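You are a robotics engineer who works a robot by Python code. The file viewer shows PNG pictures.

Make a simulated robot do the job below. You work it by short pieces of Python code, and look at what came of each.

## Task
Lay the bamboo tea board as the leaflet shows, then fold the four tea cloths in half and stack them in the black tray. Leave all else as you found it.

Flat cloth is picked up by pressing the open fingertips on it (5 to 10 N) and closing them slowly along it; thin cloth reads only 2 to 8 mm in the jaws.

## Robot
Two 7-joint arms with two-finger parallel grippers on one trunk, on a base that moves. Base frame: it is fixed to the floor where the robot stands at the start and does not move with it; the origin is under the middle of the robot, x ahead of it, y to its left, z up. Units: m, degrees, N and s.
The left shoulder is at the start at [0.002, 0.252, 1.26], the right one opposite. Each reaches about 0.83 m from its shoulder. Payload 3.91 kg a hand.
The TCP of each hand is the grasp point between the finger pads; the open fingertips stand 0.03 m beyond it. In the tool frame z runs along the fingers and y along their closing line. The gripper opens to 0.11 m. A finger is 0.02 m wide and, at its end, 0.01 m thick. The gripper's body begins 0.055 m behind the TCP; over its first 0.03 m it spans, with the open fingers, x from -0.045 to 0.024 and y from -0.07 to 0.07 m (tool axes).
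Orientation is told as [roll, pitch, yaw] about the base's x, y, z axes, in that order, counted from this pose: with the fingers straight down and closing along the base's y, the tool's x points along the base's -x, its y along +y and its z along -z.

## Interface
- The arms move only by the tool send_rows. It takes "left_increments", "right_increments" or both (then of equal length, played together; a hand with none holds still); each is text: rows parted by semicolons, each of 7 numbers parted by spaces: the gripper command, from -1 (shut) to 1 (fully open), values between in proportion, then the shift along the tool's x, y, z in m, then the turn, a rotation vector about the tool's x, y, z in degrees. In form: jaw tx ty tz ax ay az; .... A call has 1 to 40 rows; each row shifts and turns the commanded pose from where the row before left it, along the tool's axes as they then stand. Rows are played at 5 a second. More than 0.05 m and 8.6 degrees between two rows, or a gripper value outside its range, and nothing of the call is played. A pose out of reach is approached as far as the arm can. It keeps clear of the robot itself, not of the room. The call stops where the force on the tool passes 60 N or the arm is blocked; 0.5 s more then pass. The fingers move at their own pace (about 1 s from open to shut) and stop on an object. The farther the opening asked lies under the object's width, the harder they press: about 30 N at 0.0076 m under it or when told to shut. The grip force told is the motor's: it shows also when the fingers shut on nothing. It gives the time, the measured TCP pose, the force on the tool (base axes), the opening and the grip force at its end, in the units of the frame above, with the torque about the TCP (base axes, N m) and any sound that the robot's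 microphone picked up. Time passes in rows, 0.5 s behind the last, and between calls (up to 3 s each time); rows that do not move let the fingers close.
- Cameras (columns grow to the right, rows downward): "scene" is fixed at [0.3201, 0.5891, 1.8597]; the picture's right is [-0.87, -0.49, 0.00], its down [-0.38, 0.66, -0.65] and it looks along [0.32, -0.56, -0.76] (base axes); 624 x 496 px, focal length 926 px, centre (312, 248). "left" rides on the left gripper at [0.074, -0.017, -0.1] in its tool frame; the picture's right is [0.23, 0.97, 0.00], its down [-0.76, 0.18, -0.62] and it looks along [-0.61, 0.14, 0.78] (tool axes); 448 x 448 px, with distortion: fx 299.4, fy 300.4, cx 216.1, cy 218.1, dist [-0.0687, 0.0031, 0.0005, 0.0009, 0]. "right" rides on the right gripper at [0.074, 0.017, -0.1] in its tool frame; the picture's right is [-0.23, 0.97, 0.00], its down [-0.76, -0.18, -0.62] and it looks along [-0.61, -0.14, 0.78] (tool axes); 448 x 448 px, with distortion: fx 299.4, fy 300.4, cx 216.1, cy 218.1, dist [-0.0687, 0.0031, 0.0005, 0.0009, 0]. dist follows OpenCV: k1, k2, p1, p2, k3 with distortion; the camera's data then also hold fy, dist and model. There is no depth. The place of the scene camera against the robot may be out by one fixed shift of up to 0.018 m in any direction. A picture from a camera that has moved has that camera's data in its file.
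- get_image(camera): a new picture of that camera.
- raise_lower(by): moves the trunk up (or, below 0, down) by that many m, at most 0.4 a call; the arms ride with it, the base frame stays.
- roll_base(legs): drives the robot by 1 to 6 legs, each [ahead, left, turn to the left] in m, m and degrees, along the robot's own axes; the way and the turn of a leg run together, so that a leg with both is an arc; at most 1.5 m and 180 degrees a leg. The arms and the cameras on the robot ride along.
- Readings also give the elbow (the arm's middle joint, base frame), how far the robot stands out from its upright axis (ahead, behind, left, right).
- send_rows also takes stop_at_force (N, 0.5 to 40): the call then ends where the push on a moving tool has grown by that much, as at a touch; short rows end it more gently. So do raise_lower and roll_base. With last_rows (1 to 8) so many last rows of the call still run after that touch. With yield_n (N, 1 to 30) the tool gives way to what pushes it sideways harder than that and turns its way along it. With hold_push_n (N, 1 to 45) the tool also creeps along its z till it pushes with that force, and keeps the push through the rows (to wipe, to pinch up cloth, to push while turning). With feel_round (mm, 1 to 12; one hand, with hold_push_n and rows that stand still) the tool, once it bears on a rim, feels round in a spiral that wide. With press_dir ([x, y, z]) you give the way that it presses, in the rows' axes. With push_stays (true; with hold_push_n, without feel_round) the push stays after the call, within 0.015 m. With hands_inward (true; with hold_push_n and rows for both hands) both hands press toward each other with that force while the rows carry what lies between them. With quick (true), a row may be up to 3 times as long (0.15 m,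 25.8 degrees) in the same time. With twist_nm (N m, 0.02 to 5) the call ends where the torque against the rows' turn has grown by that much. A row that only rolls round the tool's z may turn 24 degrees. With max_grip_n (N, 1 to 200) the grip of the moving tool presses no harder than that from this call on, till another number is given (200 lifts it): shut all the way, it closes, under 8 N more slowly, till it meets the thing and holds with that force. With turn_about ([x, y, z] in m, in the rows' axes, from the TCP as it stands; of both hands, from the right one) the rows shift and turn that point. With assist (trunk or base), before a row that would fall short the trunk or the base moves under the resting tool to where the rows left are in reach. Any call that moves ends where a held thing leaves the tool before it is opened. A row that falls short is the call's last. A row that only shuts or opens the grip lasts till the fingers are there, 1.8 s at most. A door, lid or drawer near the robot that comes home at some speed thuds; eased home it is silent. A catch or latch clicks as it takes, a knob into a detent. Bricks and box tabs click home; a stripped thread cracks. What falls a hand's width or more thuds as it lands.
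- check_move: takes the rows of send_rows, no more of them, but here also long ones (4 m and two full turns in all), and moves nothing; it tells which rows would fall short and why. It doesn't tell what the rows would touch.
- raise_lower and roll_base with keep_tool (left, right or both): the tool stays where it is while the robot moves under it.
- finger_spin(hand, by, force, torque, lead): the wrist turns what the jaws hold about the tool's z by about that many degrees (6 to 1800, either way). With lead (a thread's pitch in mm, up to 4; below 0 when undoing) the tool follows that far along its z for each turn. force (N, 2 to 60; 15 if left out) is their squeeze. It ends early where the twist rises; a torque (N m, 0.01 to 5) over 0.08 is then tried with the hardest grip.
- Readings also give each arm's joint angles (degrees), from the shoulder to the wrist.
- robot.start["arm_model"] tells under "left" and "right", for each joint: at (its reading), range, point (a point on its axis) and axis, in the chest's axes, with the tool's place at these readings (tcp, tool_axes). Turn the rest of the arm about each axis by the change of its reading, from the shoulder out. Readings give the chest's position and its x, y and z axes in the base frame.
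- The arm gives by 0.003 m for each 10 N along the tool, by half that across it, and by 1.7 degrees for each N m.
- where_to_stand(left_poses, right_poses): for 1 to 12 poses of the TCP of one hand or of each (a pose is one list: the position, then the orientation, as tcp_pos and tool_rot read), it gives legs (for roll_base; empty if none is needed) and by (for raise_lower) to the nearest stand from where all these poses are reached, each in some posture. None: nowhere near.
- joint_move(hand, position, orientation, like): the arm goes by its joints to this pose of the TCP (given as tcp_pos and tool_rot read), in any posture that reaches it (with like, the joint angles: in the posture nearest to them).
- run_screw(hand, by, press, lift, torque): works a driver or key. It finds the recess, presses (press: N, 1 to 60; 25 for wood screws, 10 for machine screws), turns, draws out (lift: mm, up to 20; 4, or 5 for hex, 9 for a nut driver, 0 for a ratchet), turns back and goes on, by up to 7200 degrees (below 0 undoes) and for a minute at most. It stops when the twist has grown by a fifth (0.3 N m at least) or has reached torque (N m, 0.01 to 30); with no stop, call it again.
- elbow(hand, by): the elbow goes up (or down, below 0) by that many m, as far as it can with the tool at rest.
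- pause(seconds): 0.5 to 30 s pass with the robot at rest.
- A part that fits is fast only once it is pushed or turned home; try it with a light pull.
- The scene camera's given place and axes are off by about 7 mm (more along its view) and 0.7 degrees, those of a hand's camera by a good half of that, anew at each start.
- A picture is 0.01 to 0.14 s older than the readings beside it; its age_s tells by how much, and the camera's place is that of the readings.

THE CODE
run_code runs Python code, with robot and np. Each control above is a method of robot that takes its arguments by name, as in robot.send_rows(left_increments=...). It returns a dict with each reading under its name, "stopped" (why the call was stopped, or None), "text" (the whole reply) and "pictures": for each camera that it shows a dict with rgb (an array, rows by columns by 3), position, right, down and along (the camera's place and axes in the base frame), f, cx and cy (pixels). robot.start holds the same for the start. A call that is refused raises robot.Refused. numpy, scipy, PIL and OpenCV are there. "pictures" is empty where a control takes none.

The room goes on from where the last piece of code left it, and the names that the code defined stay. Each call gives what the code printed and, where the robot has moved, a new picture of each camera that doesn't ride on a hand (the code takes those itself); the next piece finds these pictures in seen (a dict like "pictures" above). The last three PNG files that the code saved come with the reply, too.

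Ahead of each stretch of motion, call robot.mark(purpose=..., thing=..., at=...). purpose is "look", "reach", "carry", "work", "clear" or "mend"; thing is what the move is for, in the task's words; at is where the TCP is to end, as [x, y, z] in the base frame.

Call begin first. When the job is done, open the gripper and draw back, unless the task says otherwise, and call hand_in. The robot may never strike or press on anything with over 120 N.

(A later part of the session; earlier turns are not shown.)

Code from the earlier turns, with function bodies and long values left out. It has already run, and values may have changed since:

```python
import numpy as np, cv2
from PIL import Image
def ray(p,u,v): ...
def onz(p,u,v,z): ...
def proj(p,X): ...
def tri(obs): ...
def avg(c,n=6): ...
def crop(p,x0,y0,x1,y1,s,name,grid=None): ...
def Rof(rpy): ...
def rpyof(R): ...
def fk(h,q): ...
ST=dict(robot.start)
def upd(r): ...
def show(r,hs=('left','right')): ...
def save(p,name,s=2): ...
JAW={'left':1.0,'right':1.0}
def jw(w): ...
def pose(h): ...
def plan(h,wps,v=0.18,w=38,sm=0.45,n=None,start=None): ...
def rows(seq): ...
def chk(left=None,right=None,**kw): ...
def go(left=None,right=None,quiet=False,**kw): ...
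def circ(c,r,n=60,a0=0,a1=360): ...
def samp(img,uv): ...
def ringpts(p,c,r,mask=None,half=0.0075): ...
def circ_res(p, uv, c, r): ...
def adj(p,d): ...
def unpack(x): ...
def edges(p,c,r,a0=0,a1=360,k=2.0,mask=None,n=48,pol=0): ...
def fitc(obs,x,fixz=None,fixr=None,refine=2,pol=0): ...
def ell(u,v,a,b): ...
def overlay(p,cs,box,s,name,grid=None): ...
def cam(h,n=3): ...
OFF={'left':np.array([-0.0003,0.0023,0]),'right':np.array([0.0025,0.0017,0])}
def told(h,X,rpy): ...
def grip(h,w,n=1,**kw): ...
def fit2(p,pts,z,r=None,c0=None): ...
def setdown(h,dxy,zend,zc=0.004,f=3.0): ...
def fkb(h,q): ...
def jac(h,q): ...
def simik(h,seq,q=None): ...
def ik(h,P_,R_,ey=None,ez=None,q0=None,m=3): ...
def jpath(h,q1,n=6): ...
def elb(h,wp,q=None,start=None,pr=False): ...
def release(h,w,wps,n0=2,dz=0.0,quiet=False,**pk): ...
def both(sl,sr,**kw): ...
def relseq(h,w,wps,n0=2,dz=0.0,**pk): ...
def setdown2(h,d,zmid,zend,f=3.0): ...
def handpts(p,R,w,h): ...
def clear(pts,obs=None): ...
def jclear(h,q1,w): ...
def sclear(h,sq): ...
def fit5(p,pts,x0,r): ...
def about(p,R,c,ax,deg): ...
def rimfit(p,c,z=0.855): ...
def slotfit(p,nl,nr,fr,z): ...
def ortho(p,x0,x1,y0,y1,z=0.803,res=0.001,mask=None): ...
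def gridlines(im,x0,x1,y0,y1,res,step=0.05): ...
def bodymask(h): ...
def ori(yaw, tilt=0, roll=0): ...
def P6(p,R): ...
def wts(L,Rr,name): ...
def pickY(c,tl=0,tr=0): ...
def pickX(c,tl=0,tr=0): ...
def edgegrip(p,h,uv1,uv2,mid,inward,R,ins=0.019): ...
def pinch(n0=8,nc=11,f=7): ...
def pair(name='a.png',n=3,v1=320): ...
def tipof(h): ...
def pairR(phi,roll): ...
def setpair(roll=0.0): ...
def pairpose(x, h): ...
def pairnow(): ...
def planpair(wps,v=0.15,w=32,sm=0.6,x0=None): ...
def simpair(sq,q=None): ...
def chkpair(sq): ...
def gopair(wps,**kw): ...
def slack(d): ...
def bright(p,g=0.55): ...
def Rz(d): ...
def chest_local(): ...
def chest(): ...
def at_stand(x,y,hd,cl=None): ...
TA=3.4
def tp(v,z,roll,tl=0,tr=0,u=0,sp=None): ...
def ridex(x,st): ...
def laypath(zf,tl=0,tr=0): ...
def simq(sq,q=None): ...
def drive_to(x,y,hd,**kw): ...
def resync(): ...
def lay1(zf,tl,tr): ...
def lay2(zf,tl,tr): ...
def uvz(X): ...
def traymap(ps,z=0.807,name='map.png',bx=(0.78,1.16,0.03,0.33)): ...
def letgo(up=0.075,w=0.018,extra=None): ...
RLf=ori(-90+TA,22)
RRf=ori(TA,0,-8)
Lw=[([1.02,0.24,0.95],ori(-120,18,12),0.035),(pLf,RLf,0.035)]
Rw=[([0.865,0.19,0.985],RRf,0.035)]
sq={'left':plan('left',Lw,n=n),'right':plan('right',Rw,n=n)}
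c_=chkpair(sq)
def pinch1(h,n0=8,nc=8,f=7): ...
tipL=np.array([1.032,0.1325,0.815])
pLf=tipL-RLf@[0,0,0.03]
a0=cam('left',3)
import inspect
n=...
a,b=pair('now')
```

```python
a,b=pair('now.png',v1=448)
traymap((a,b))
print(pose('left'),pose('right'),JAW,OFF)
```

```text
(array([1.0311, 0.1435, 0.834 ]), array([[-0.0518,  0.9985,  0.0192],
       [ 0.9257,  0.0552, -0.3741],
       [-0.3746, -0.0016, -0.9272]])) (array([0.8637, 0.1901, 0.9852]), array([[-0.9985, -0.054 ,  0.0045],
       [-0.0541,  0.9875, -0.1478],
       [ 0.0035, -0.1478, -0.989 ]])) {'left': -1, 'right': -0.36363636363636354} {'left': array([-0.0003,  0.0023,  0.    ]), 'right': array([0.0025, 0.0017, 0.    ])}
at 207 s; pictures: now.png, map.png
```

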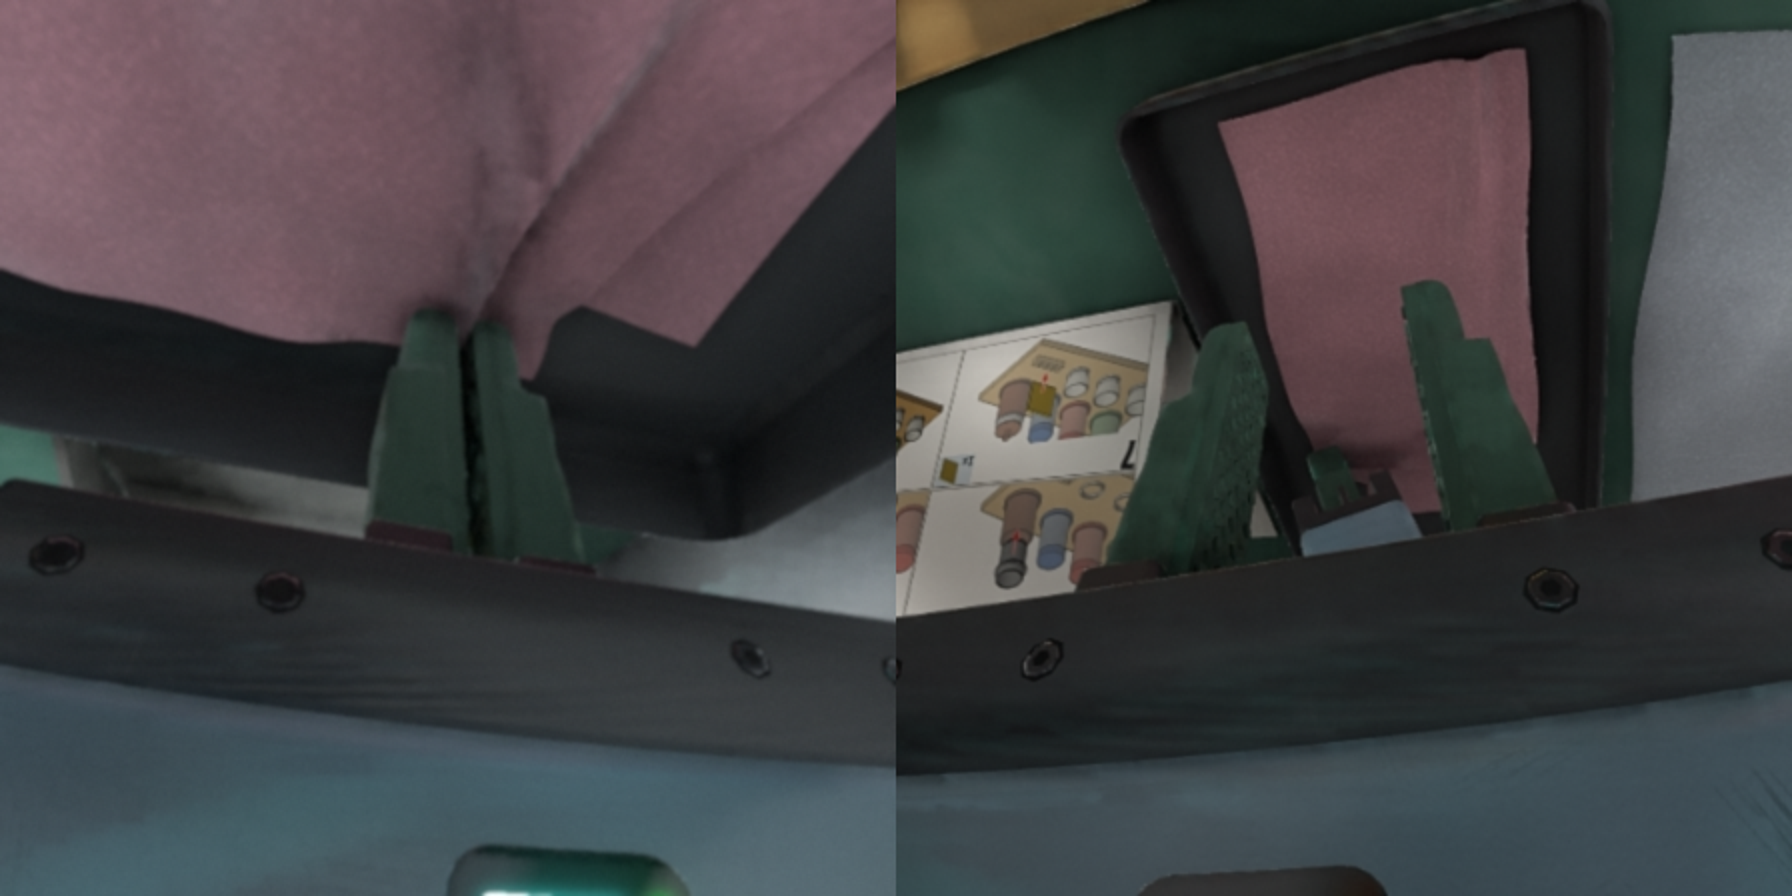

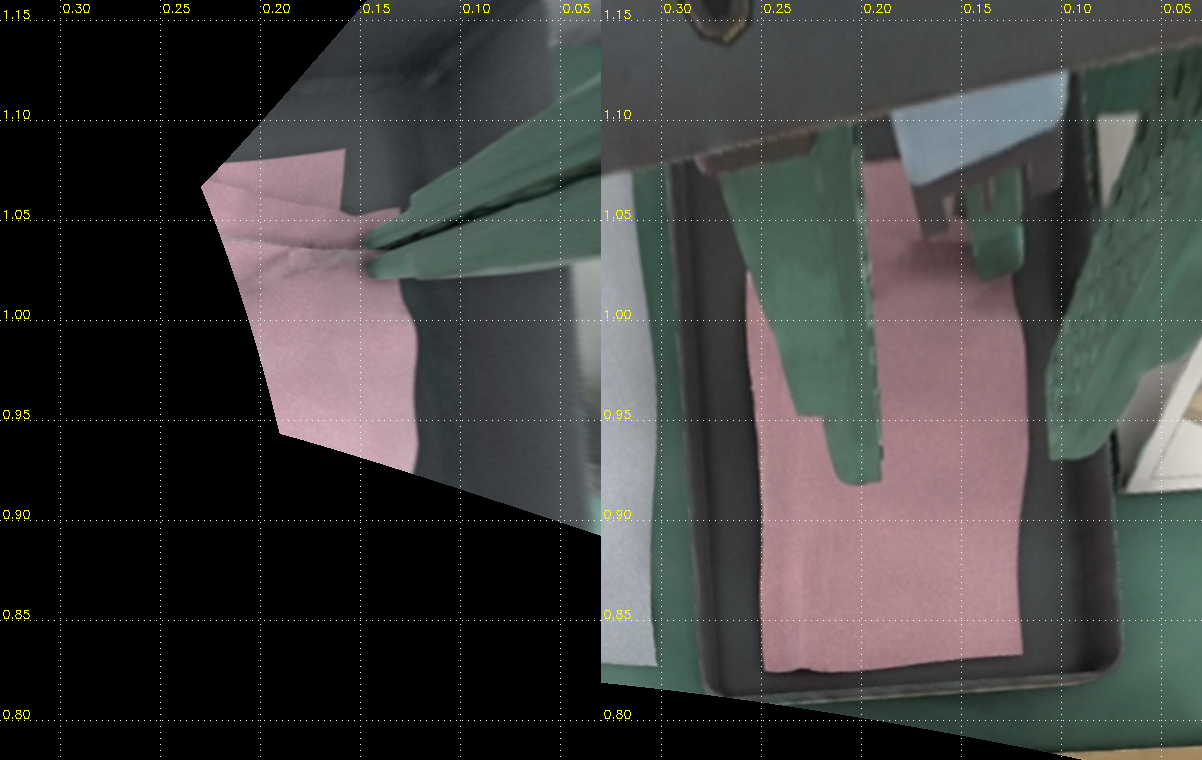

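```python
p,R=pose('left')
robot.mark(purpose='mend',thing='pink tea cloth',at=[1.033,0.1675,0.840])
r=go(left=[(p+[-0.002,0.008,0.025],None,None,0.06),(p+[-0.005,0.034,0.052],None,None,0.06)])
a,b=pair('now.png',v1=448)
traymap((a,b))
```

```text
t 208.8 stopped None base [0.3978, 0.2954, -12.2]
  left [1.0268, 0.1781, 0.8822] [-0.2, -21.8, -86.8] F [0.1, 0.3, -0.5] M [-0.06, 0.0, 0.0] w 0.002 29.6 elb [0.8459, 0.499, 1.0219] q [104.5, 12.3, -69.1, 64.4, 78.7, -79.4, -27.0]
  | left joints allow a turn about the tool's z of: [140.0, -200.0]
at 209 s; pictures: scene, now.png, map.png
```

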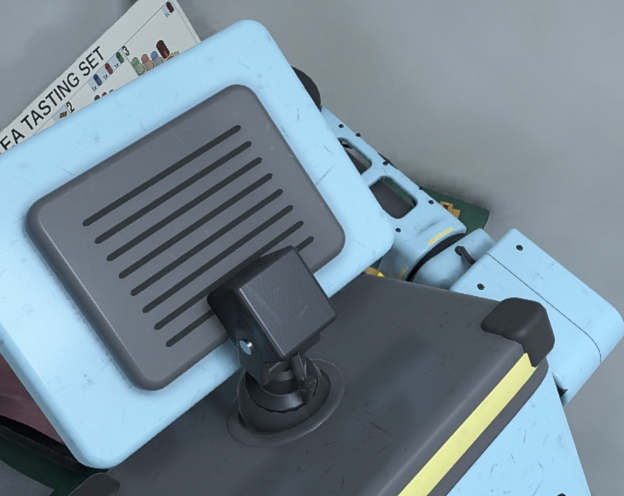

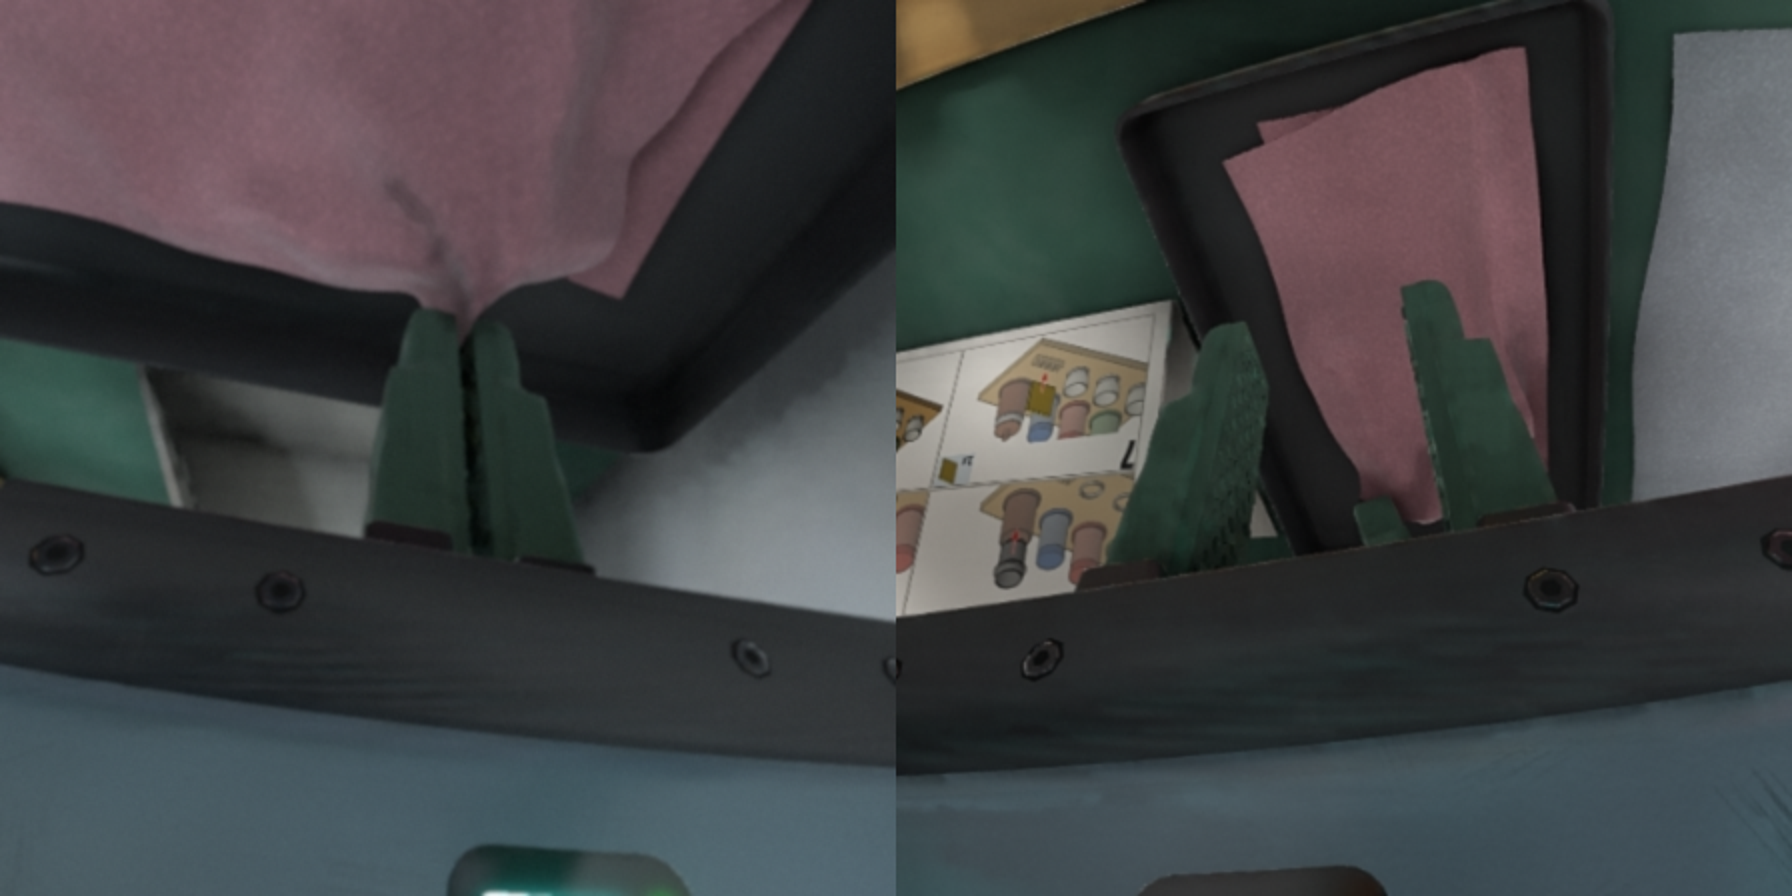

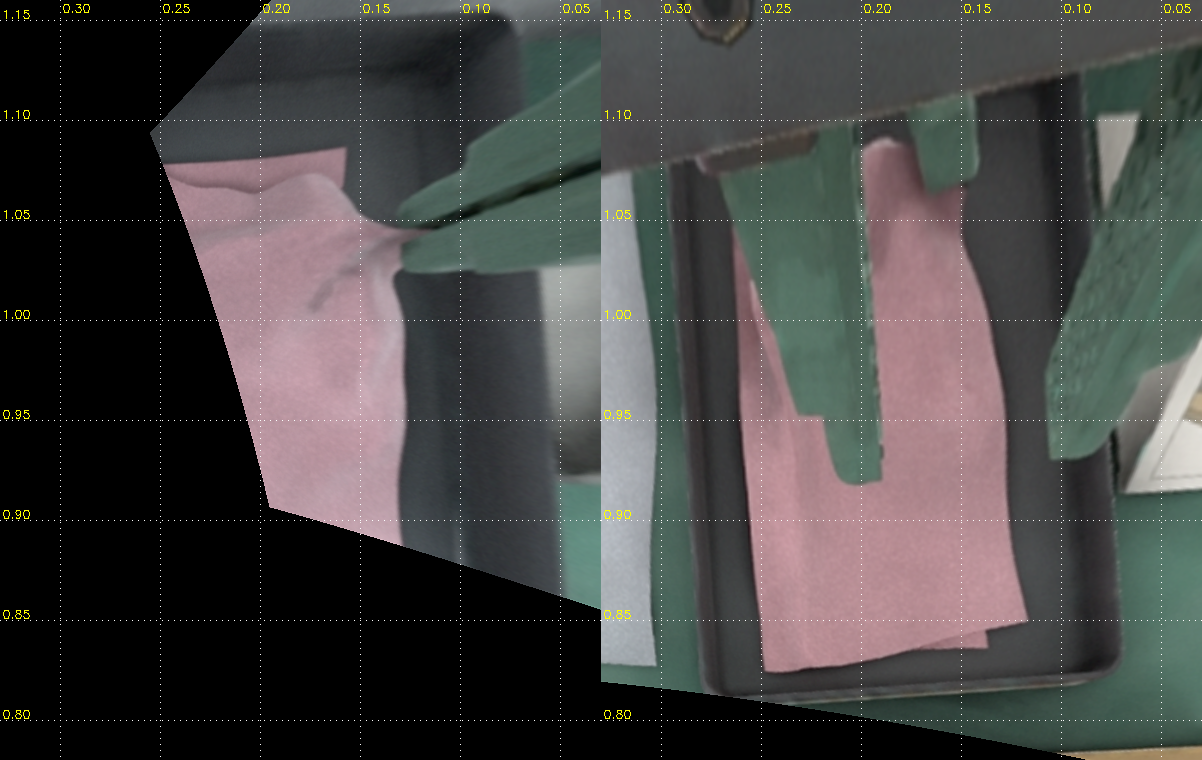

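```python
p,R=pose('left')
robot.mark(purpose='mend',thing='pink tea cloth',at=[1.028,0.175,0.841])
r=go(left=[([1.027,0.177,0.860],None,None,0.06),([1.028,0.175,0.8405],None,None,0.05)])
a,b=pair('now.png',v1=448)
traymap((a,b))
```

```text
t 210.5 stopped None base [0.3978, 0.2954, -12.2]
  left [1.0278, 0.1752, 0.8402] [-0.2, -21.8, -86.8] F [0.1, 0.2, -0.3] M [-0.04, -0.01, 0.02] w 0.002 30.2 elb [0.8398, 0.493, 1.0021] q [101.0, 11.1, -69.9, 61.7, 76.7, -75.9, -29.3]
  | left joints allow a turn about the tool's z of: [140.0, -230.0]
at 211 s; pictures: scene, now.png, map.png
```

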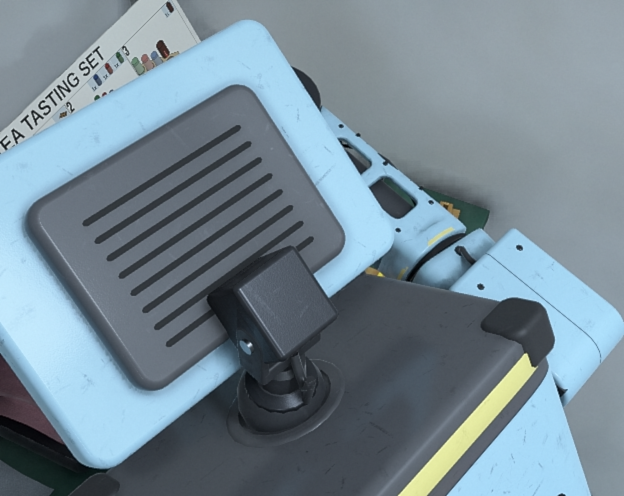

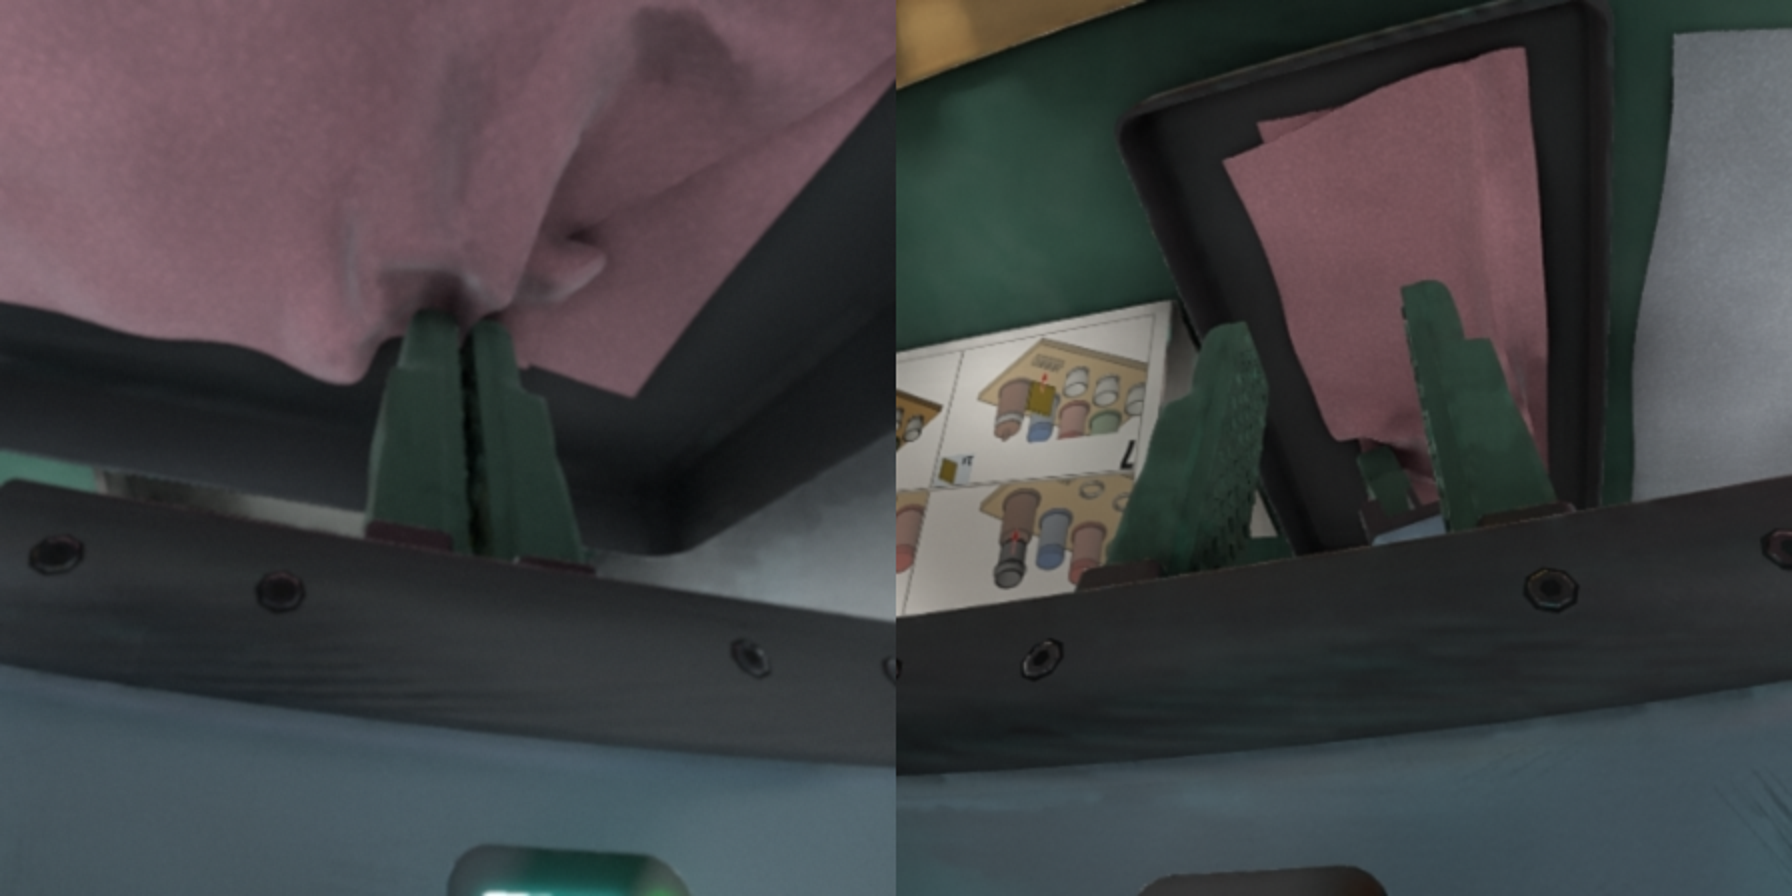

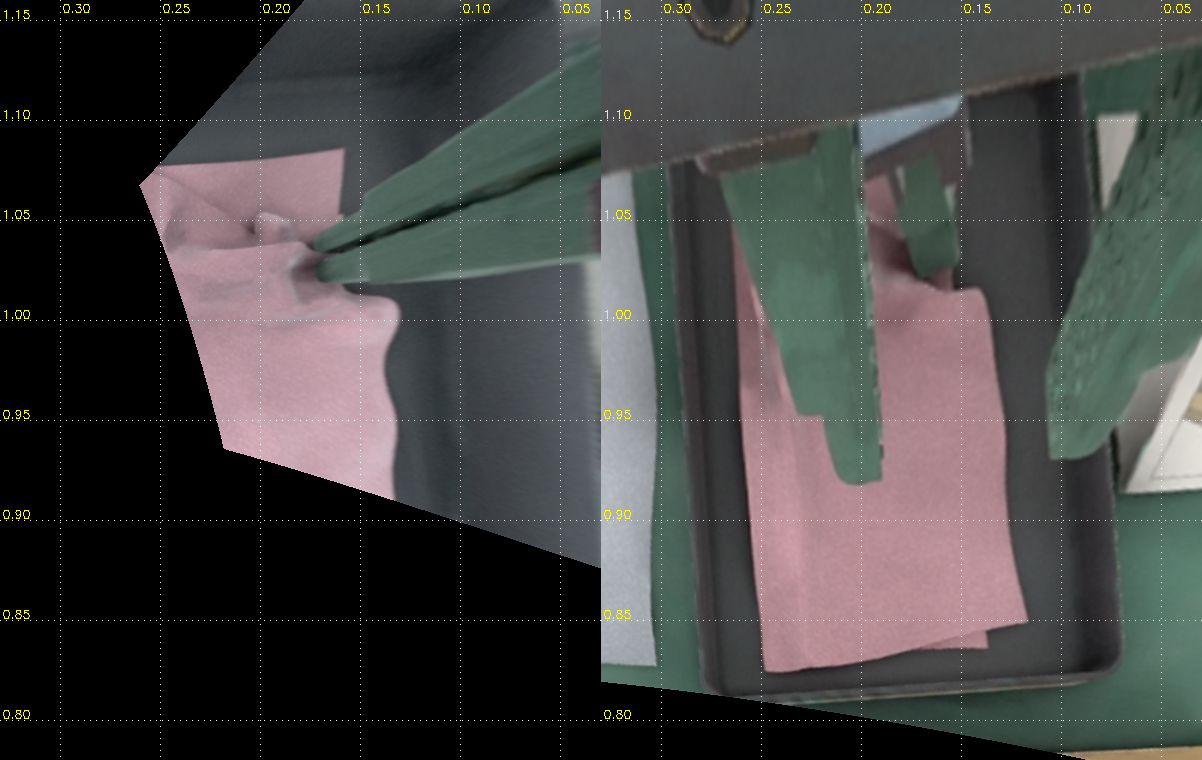

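```python
p,R=pose('left')
robot.mark(purpose='mend',thing='pink tea cloth',at=[1.047,0.162,0.839])
r=go(left=[([1.034,0.174,0.858],None,None,0.06),([1.050,0.168,0.858],None,None,0.05),([1.049,0.163,0.846],None,None,0.04)])
a,b=pair('now.png',v1=448)
traymap((a,b))
```

```text
t 212.4 stopped None base [0.3978, 0.2954, -12.2]
  left [1.0487, 0.1631, 0.8461] [-0.1, -21.8, -86.8] F [0.3, 0.2, -0.1] M [-0.02, 0.04, 0.0] w 0.002 29.9 elb [0.84, 0.4629, 1.0139] q [103.2, 6.0, -68.8, 51.0, 77.4, -75.9, -34.7]
  | left joints allow a turn about the tool's z of: [130.0, -210.0]
at 212 s; pictures: scene, now.png, map.png
```

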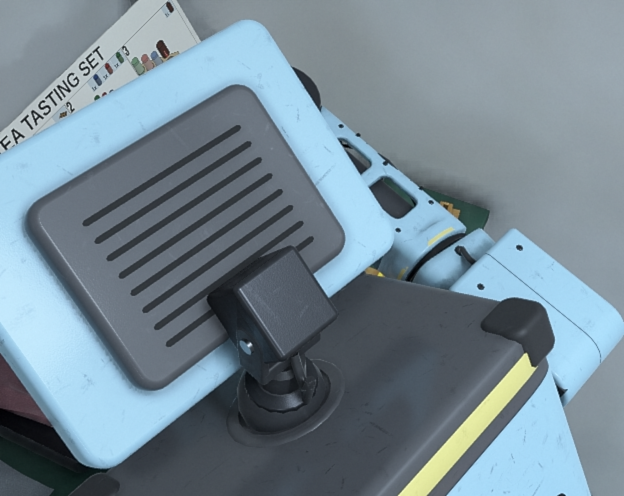

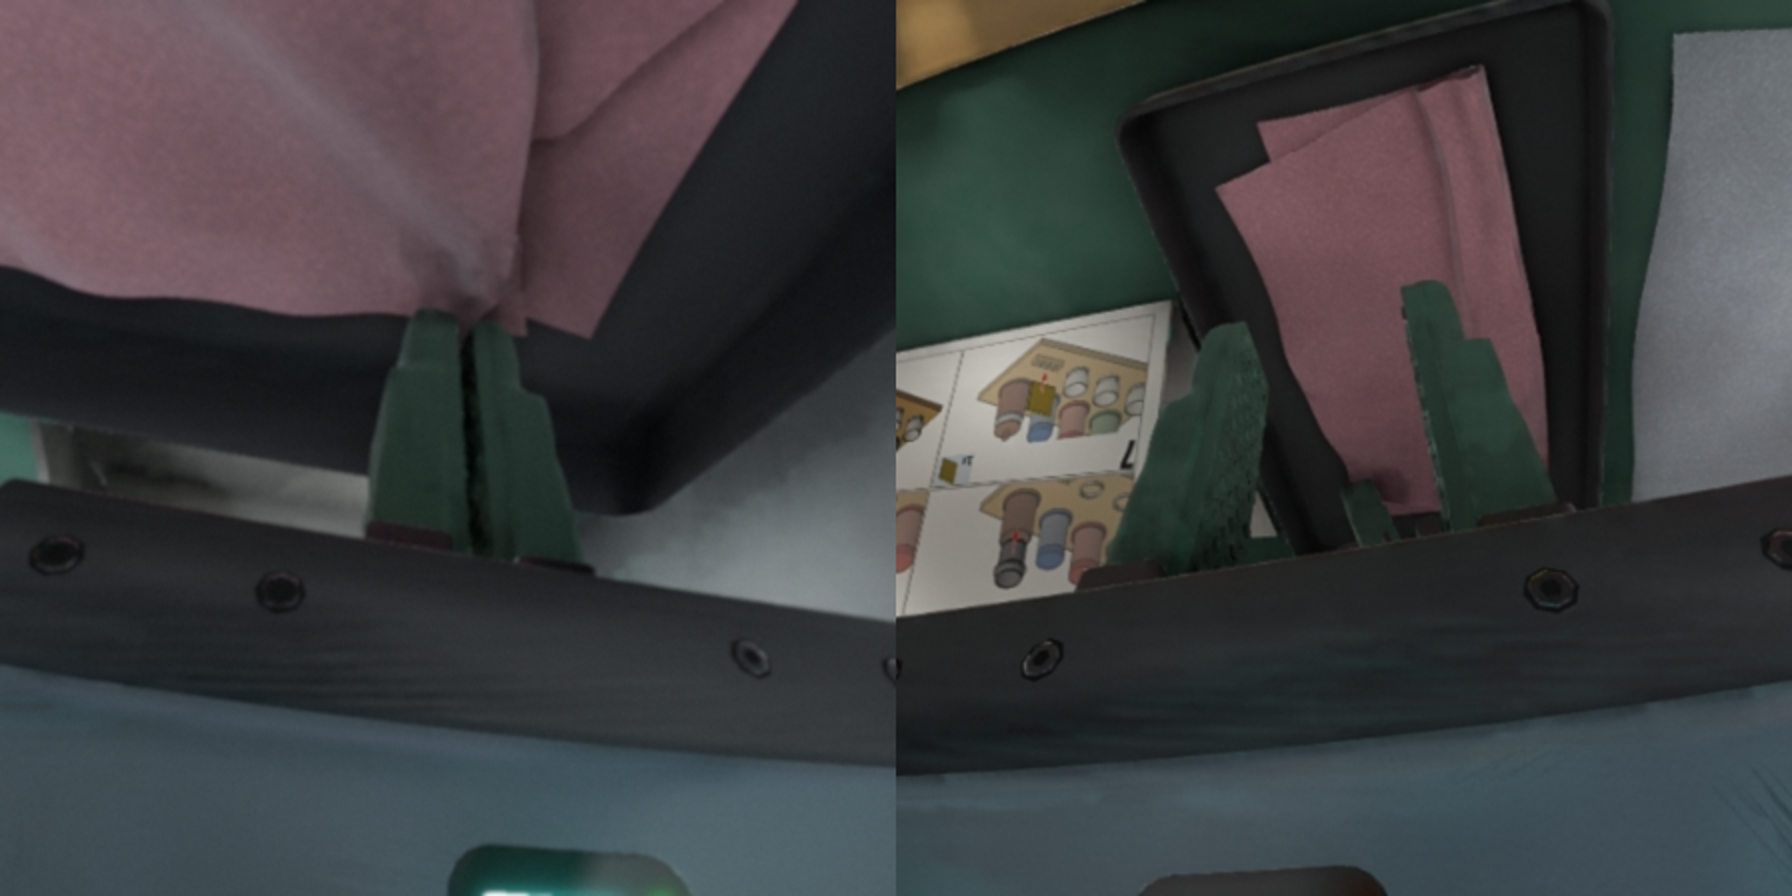

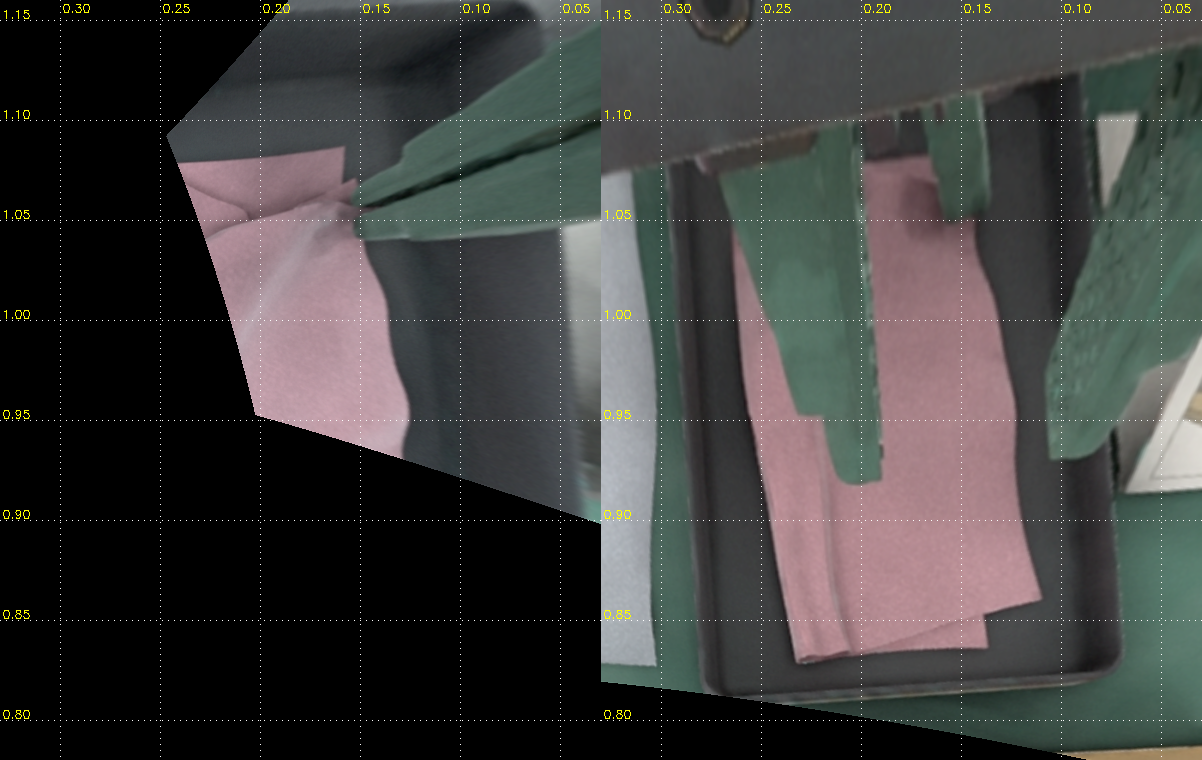

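```python
print(ST['right_joint angles'],ST['left_joint angles'])
for yaw in (93.4+10,-86.6+10):
  for tilt in (0,10,-10):
    for x in (0.875,0.90):
        R=ori(yaw,tilt); tip=np.array([x,0.127,0.806]); P=tip-R[:,2]*0.03
        wp=[(P+[-0.02,0,0.10],R,0.03),(P,R,0.03)]
        t=chk(right=wp)[0]
        print(yaw,tilt,x,t.replace('\n',' ')[:260])
        if x==0.875: elb('right',wp)
im=Image.fromarray(bright(b,0.7)['rgb'][:200,130:380]).resize((1250,1000),Image.BICUBIC); im.save('z.png')
```

```text
[131.2, 9.2, -91.1, 91.3, 98.1, -98.4, 66.5] [103.2, 6.0, -68.8, 51.0, 77.4, -75.9, -34.7]
103.4 0 0.875 every row is in reach
right elbow y -0.139 -0.06 z min 1.065 err 0.0 qend [114.  22. -95.  96.  84. -83. -41.] elb end [ 0.7067 -0.1288  1.0647]
103.4 0 0.9 every row is in reach
103.4 10 0.875 every row is in reach
right elbow y -0.161 -0.06 z min 1.048 err 0.0 qend [110.  26. -90.  95.  89. -79. -48.] elb end [ 0.6914 -0.1501  1.0482]
103.4 10 0.9 every row is in reach
103.4 -10 0.875 every row is in reach
right elbow y -0.113 -0.06 z min 1.079 err 0.0 qend [ 117.   17. -100.   95.   80.  -88.  -36.] elb end [ 0.7211 -0.1024  1.079 ]
103.4 -10 0.9 every row is in reach
-76.6 0 0.875 every row is in reach
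right elbow y -0.136 -0.06 z min 1.087 err 0.0 qend [ 119.   21. -101.   96.   88.  -79.  139.] elb end [ 0.7099 -0.1264  1.0872]
-76.6 0 0.9 every row is in reach
-76.6 10 0.875 every row is in reach
right elbow y -0.11 -0.06 z min 1.098 err 0.0 qend [ 121.   16. -104.   95.   84.  -84.  145.] elb end [ 0.7234 -0.0988  1.0983]
-76.6 10 0.9 every row is in reach
-76.6 -10 0.875 every row is in reach
right elbow y -0.159 -0.06 z min 1.073 err 0.0 qend [116.  26. -98.  95.  93. -74. 132.] elb end [ 0.6954 -0.1493  1.0732]
-76.6 -10 0.9 every row is in reach
at 212 s; pictures: scene, z.png
```

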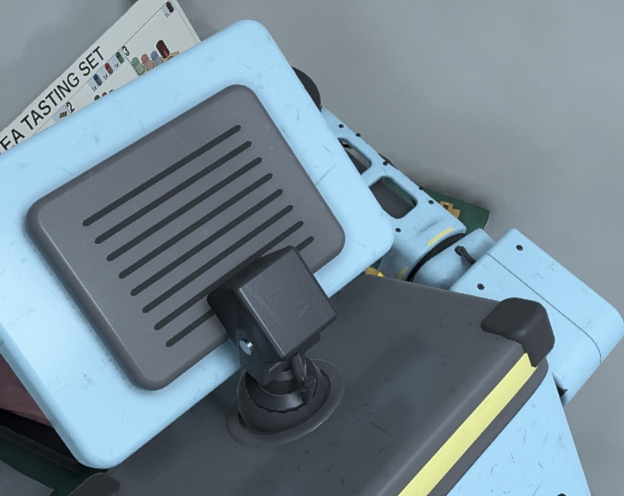

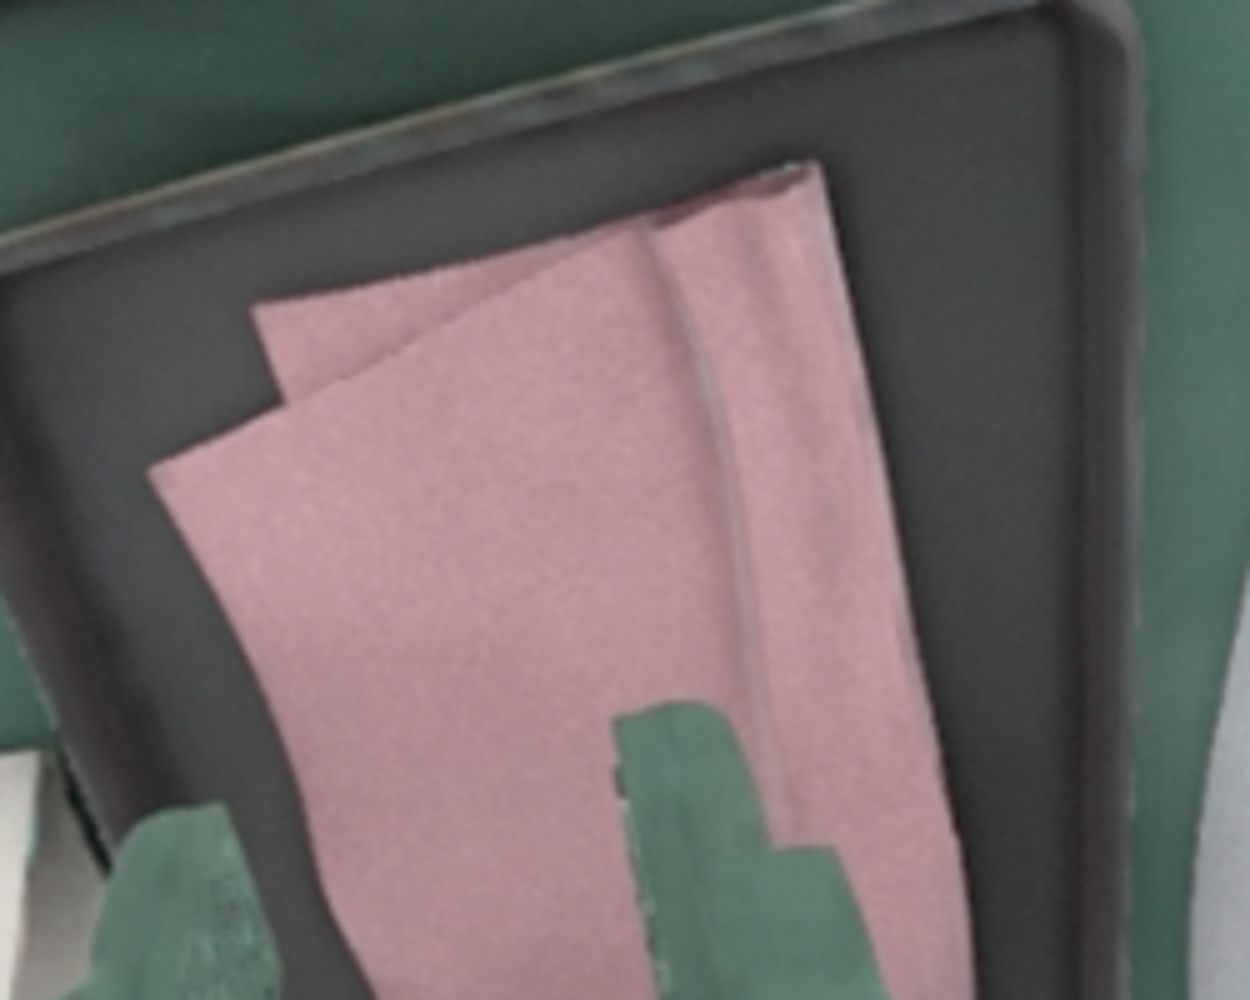

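```python
for tilt in (0,10):
  for x in (0.905,0.915,0.925,0.94,0.96):
    R=ori(96,tilt); tip=np.array([x,0.127+tilt*0.0008,0.806]); P=tip-R[:,2]*0.03
    wp=[(P+[-0.05,0,0.10],R,0.03),(P+[-0.05,0,0.0],R,0.03),(P,R,0.0)]
    print(tilt,x,chk(right=wp)[0].replace('\n',' ')[:200])
for uv in [(1217,188),(1245,245),(1275,300),(1290,360),(1258,124),(1271,162)]:
    print(uv,onz(b,(uv[0]-896)/2-0.25,uv[1]/2-0.25,0.806))
```

```text
0 0.905 every row is in reach
0 0.915 every row is in reach
0 0.925 every row is in reach
0 0.94 every row is in reach
0 0.96 every row is in reach
10 0.905 every row is in reach
10 0.915 every row is in reach
10 0.925 every row is in reach
10 0.94 every row is in reach
10 0.96 every row is in reach
(1217, 188) [0.8612 0.1107 0.806 ]
(1245, 245) [0.89   0.1168 0.806 ]
(1275, 300) [0.9209 0.1248 0.806 ]
(1290, 360) [0.9577 0.1246 0.806 ]
(1258, 124) [0.8372 0.1372 0.806 ]
(1271, 162) [0.8537 0.1391 0.806 ]
at 212 s; pictures: scene
```

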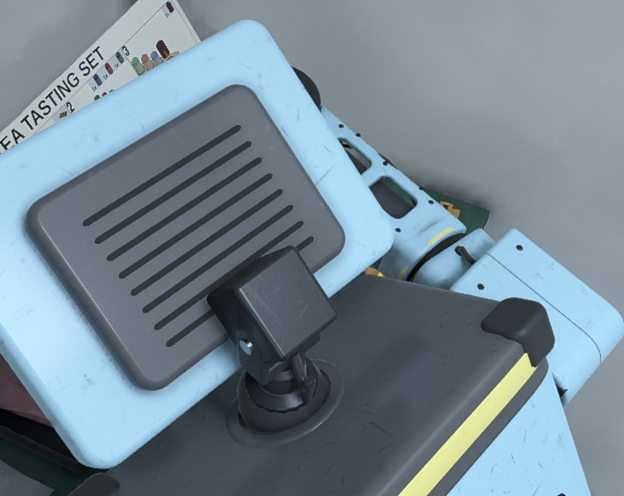

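```python
P0=np.array([1.0311,0.1435,0.834]); R0=Rof([0,-22,-86.8])
for uv,zt in [((1293,505),-0.055),((1388,470),-0.055),((1298,520),-0.06),((1305,535),-0.085),((1400,500),-0.085),((1305,535),-0.075),((1400,500),-0.075)]:
    o,d=ray(b,(uv[0]-896)/2,uv[1]/2); o=R0.T@(o-P0); d=R0.T@d; print(uv,zt,o+d*(zt-o[2])/d[2])
```

```text
(1293, 505) -0.055 [-0.0242 -0.0495 -0.055 ]
(1388, 470) -0.055 [ 0.0227 -0.051  -0.055 ]
(1298, 520) -0.06 [-0.0242 -0.0443 -0.06  ]
(1305, 535) -0.085 [-0.022  -0.0588 -0.085 ]
(1400, 500) -0.085 [ 0.02  -0.06  -0.085]
(1305, 535) -0.075 [-0.0227 -0.0487 -0.075 ]
(1400, 500) -0.075 [ 0.0217 -0.05   -0.075 ]
at 212 s; pictures: none, as the robot has not moved
```

```python
RRn=ori(96); Pn=np.array([0.886,0.126,0.805])-RRn@(OFF['right']+[0,0,0.03])
print(Pn)
robot.mark(purpose='mend',thing='pink tea cloth',at=[float(x) for x in Pn])
r=go(right=[(Pn+[-0.004,0.012,0.06],ori(80),0.032),(Pn+[0,0,0.022],RRn,0.032,0.10),(Pn+[0,0,0.008],RRn,0.032,0.05)])
a,b=pair('now.png',v1=448)
traymap((a,b))
```

```text
[0.8874 0.1287 0.835 ]
t 215.9 stopped None base [0.3978, 0.2954, -12.2]
  right [0.888, 0.1288, 0.8429] [0.0, -0.3, 95.9] F [-0.4, 0.0, 0.3] M [0.01, -0.06, 0.0] w 0.0323 0.1 elb [0.7109, -0.122, 1.0702] q [115.1, 20.5, -95.0, 92.4, 85.4, -83.3, -35.7]
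  | right joints allow a turn about the tool's z of: [210.0, -130.0]
code78:6: RuntimeWarning: overflow encountered in cast
  uv=proj(p,P_).astype(np.float32); uv[(dep<0.02)|(rr>1.4)]=-10
at 216 s; pictures: scene, now.png, map.png
```

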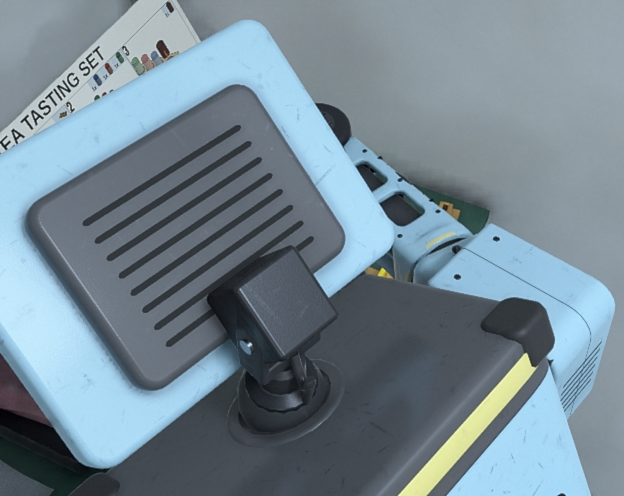

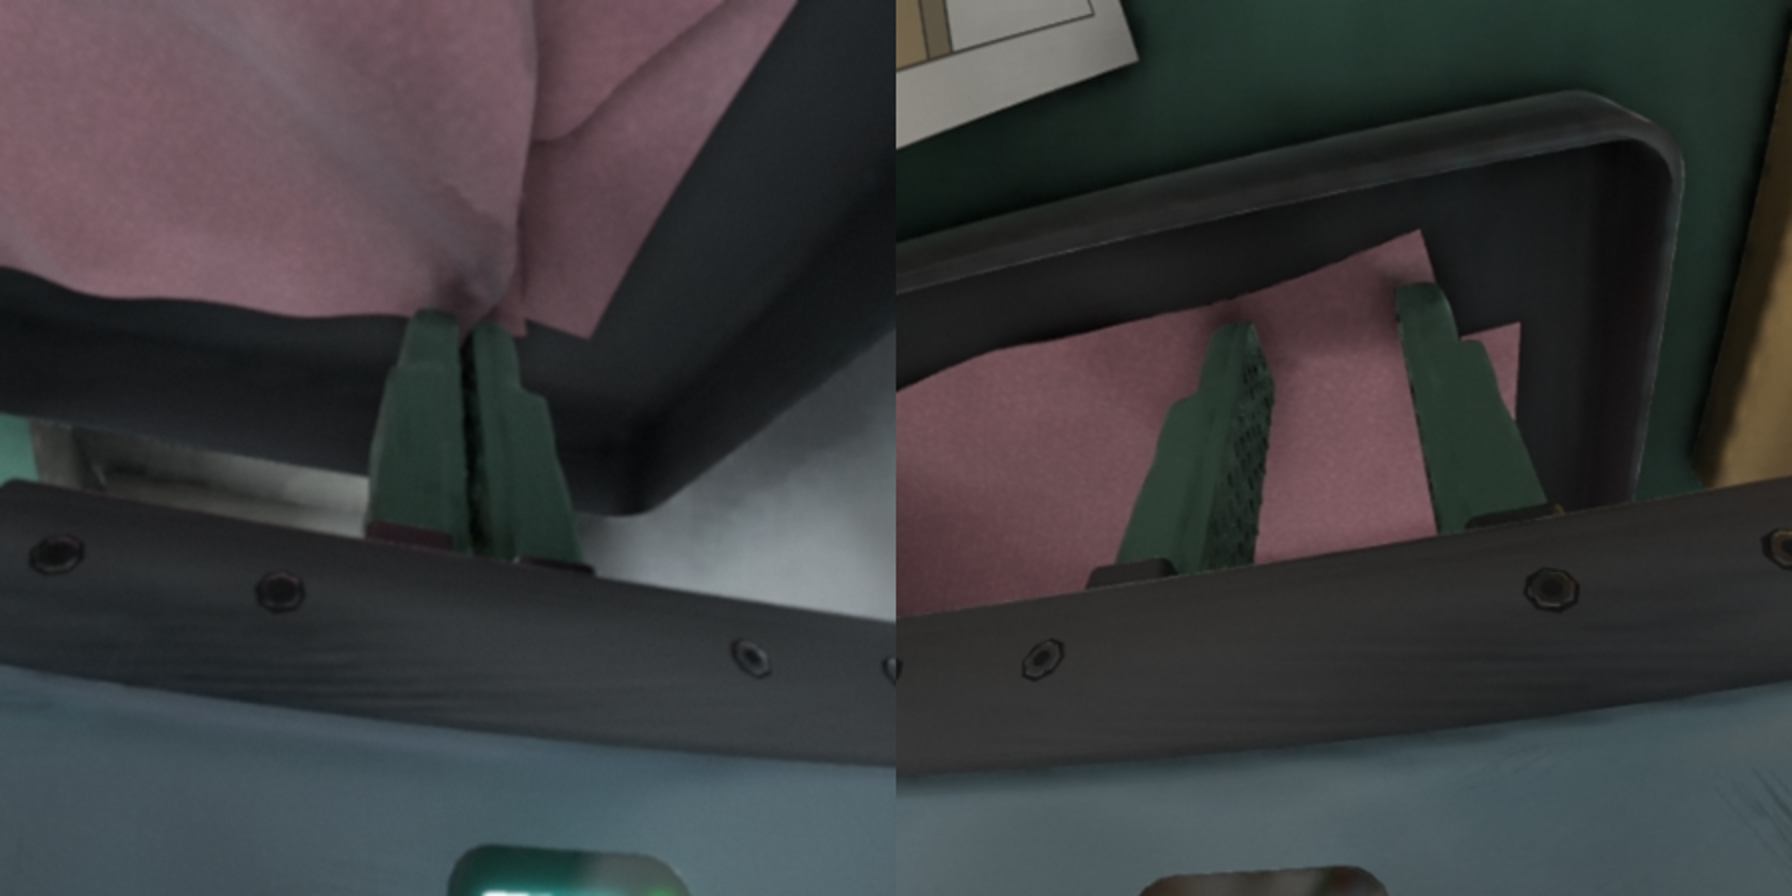

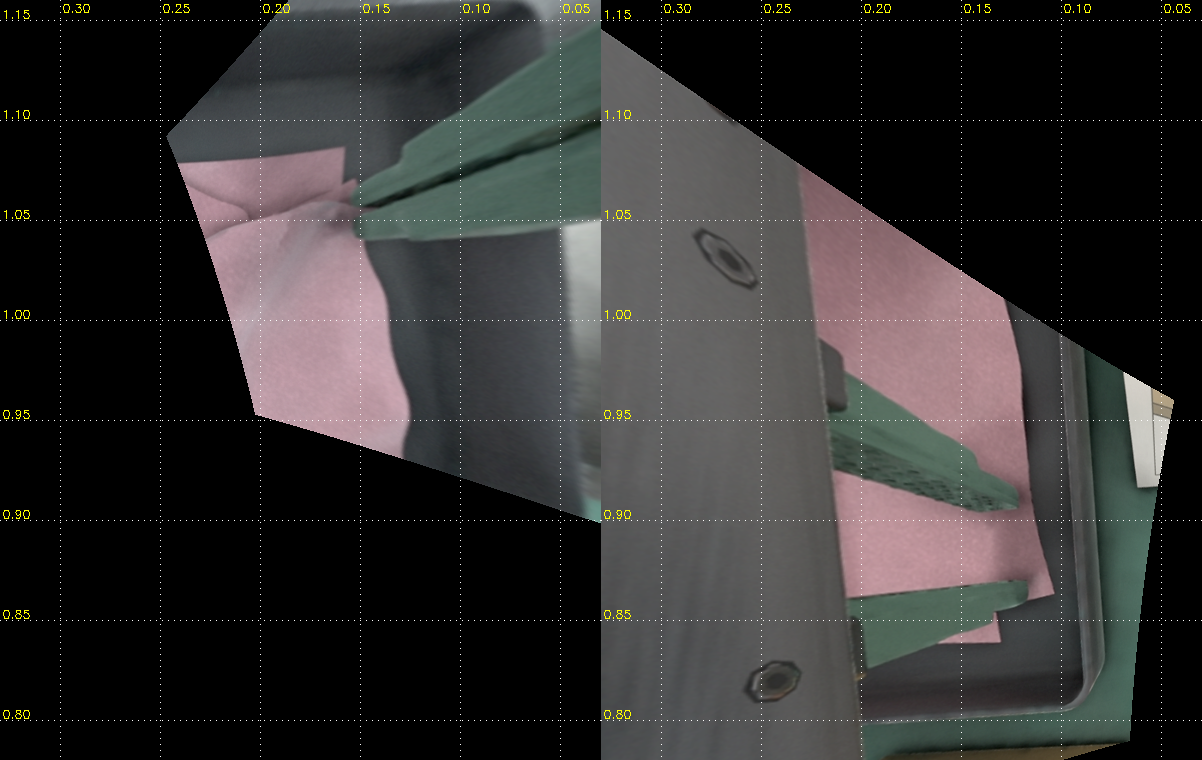

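```python
j0=JAW['right']; n0,nc=8,8
js=[j0]*n0+list(np.linspace(j0,-1,nc+1)[1:])+[-1,-1]
rs=[]
for i,j in enumerate(js):
    d=[0,0,0]
    if i==0: d=[0.004,-0.0015,0.003]
    if n0<=i<n0+nc: d=[0,-0.011/nc,0]
    rs.append('%.4f %.5f %.5f %.5f 0 0 0'%(j,*d))
robot.mark(purpose='mend',thing='pink tea cloth',at=[0.90,0.126,0.834])
r=upd(robot.send_rows(right_increments=';'.join(rs),hold_push_n=8,max_grip_n=200)); show(r); JAW['right']=-1
a,b=pair('now.png',v1=448)
traymap((a,b))
```

```text
t 220.0 stopped None base [0.3978, 0.2954, -12.2]
  left [1.0482, 0.1631, 0.8464] [-0.1, -21.8, -86.8] F [0.0, 0.3, -0.3] M [-0.04, -0.02, 0.02] w 0.002 30.3 elb [0.8391, 0.4628, 1.014] q [103.1, 6.0, -68.8, 51.0, 77.4, -75.9, -34.7]
  right [0.9, 0.1265, 0.8352] [0.1, -0.2, 96.0] F [-5.1, -1.0, 7.3] M [-0.03, 0.08, 0.0] w 0.0075 14.9 elb [0.7131, -0.1159, 1.0649] q [114.1, 19.3, -94.9, 88.7, 85.0, -83.0, -38.3]
  | right joints allow a turn about the tool's z of: [210.0, -130.0]
at 220 s; pictures: scene, now.png, map.png
```

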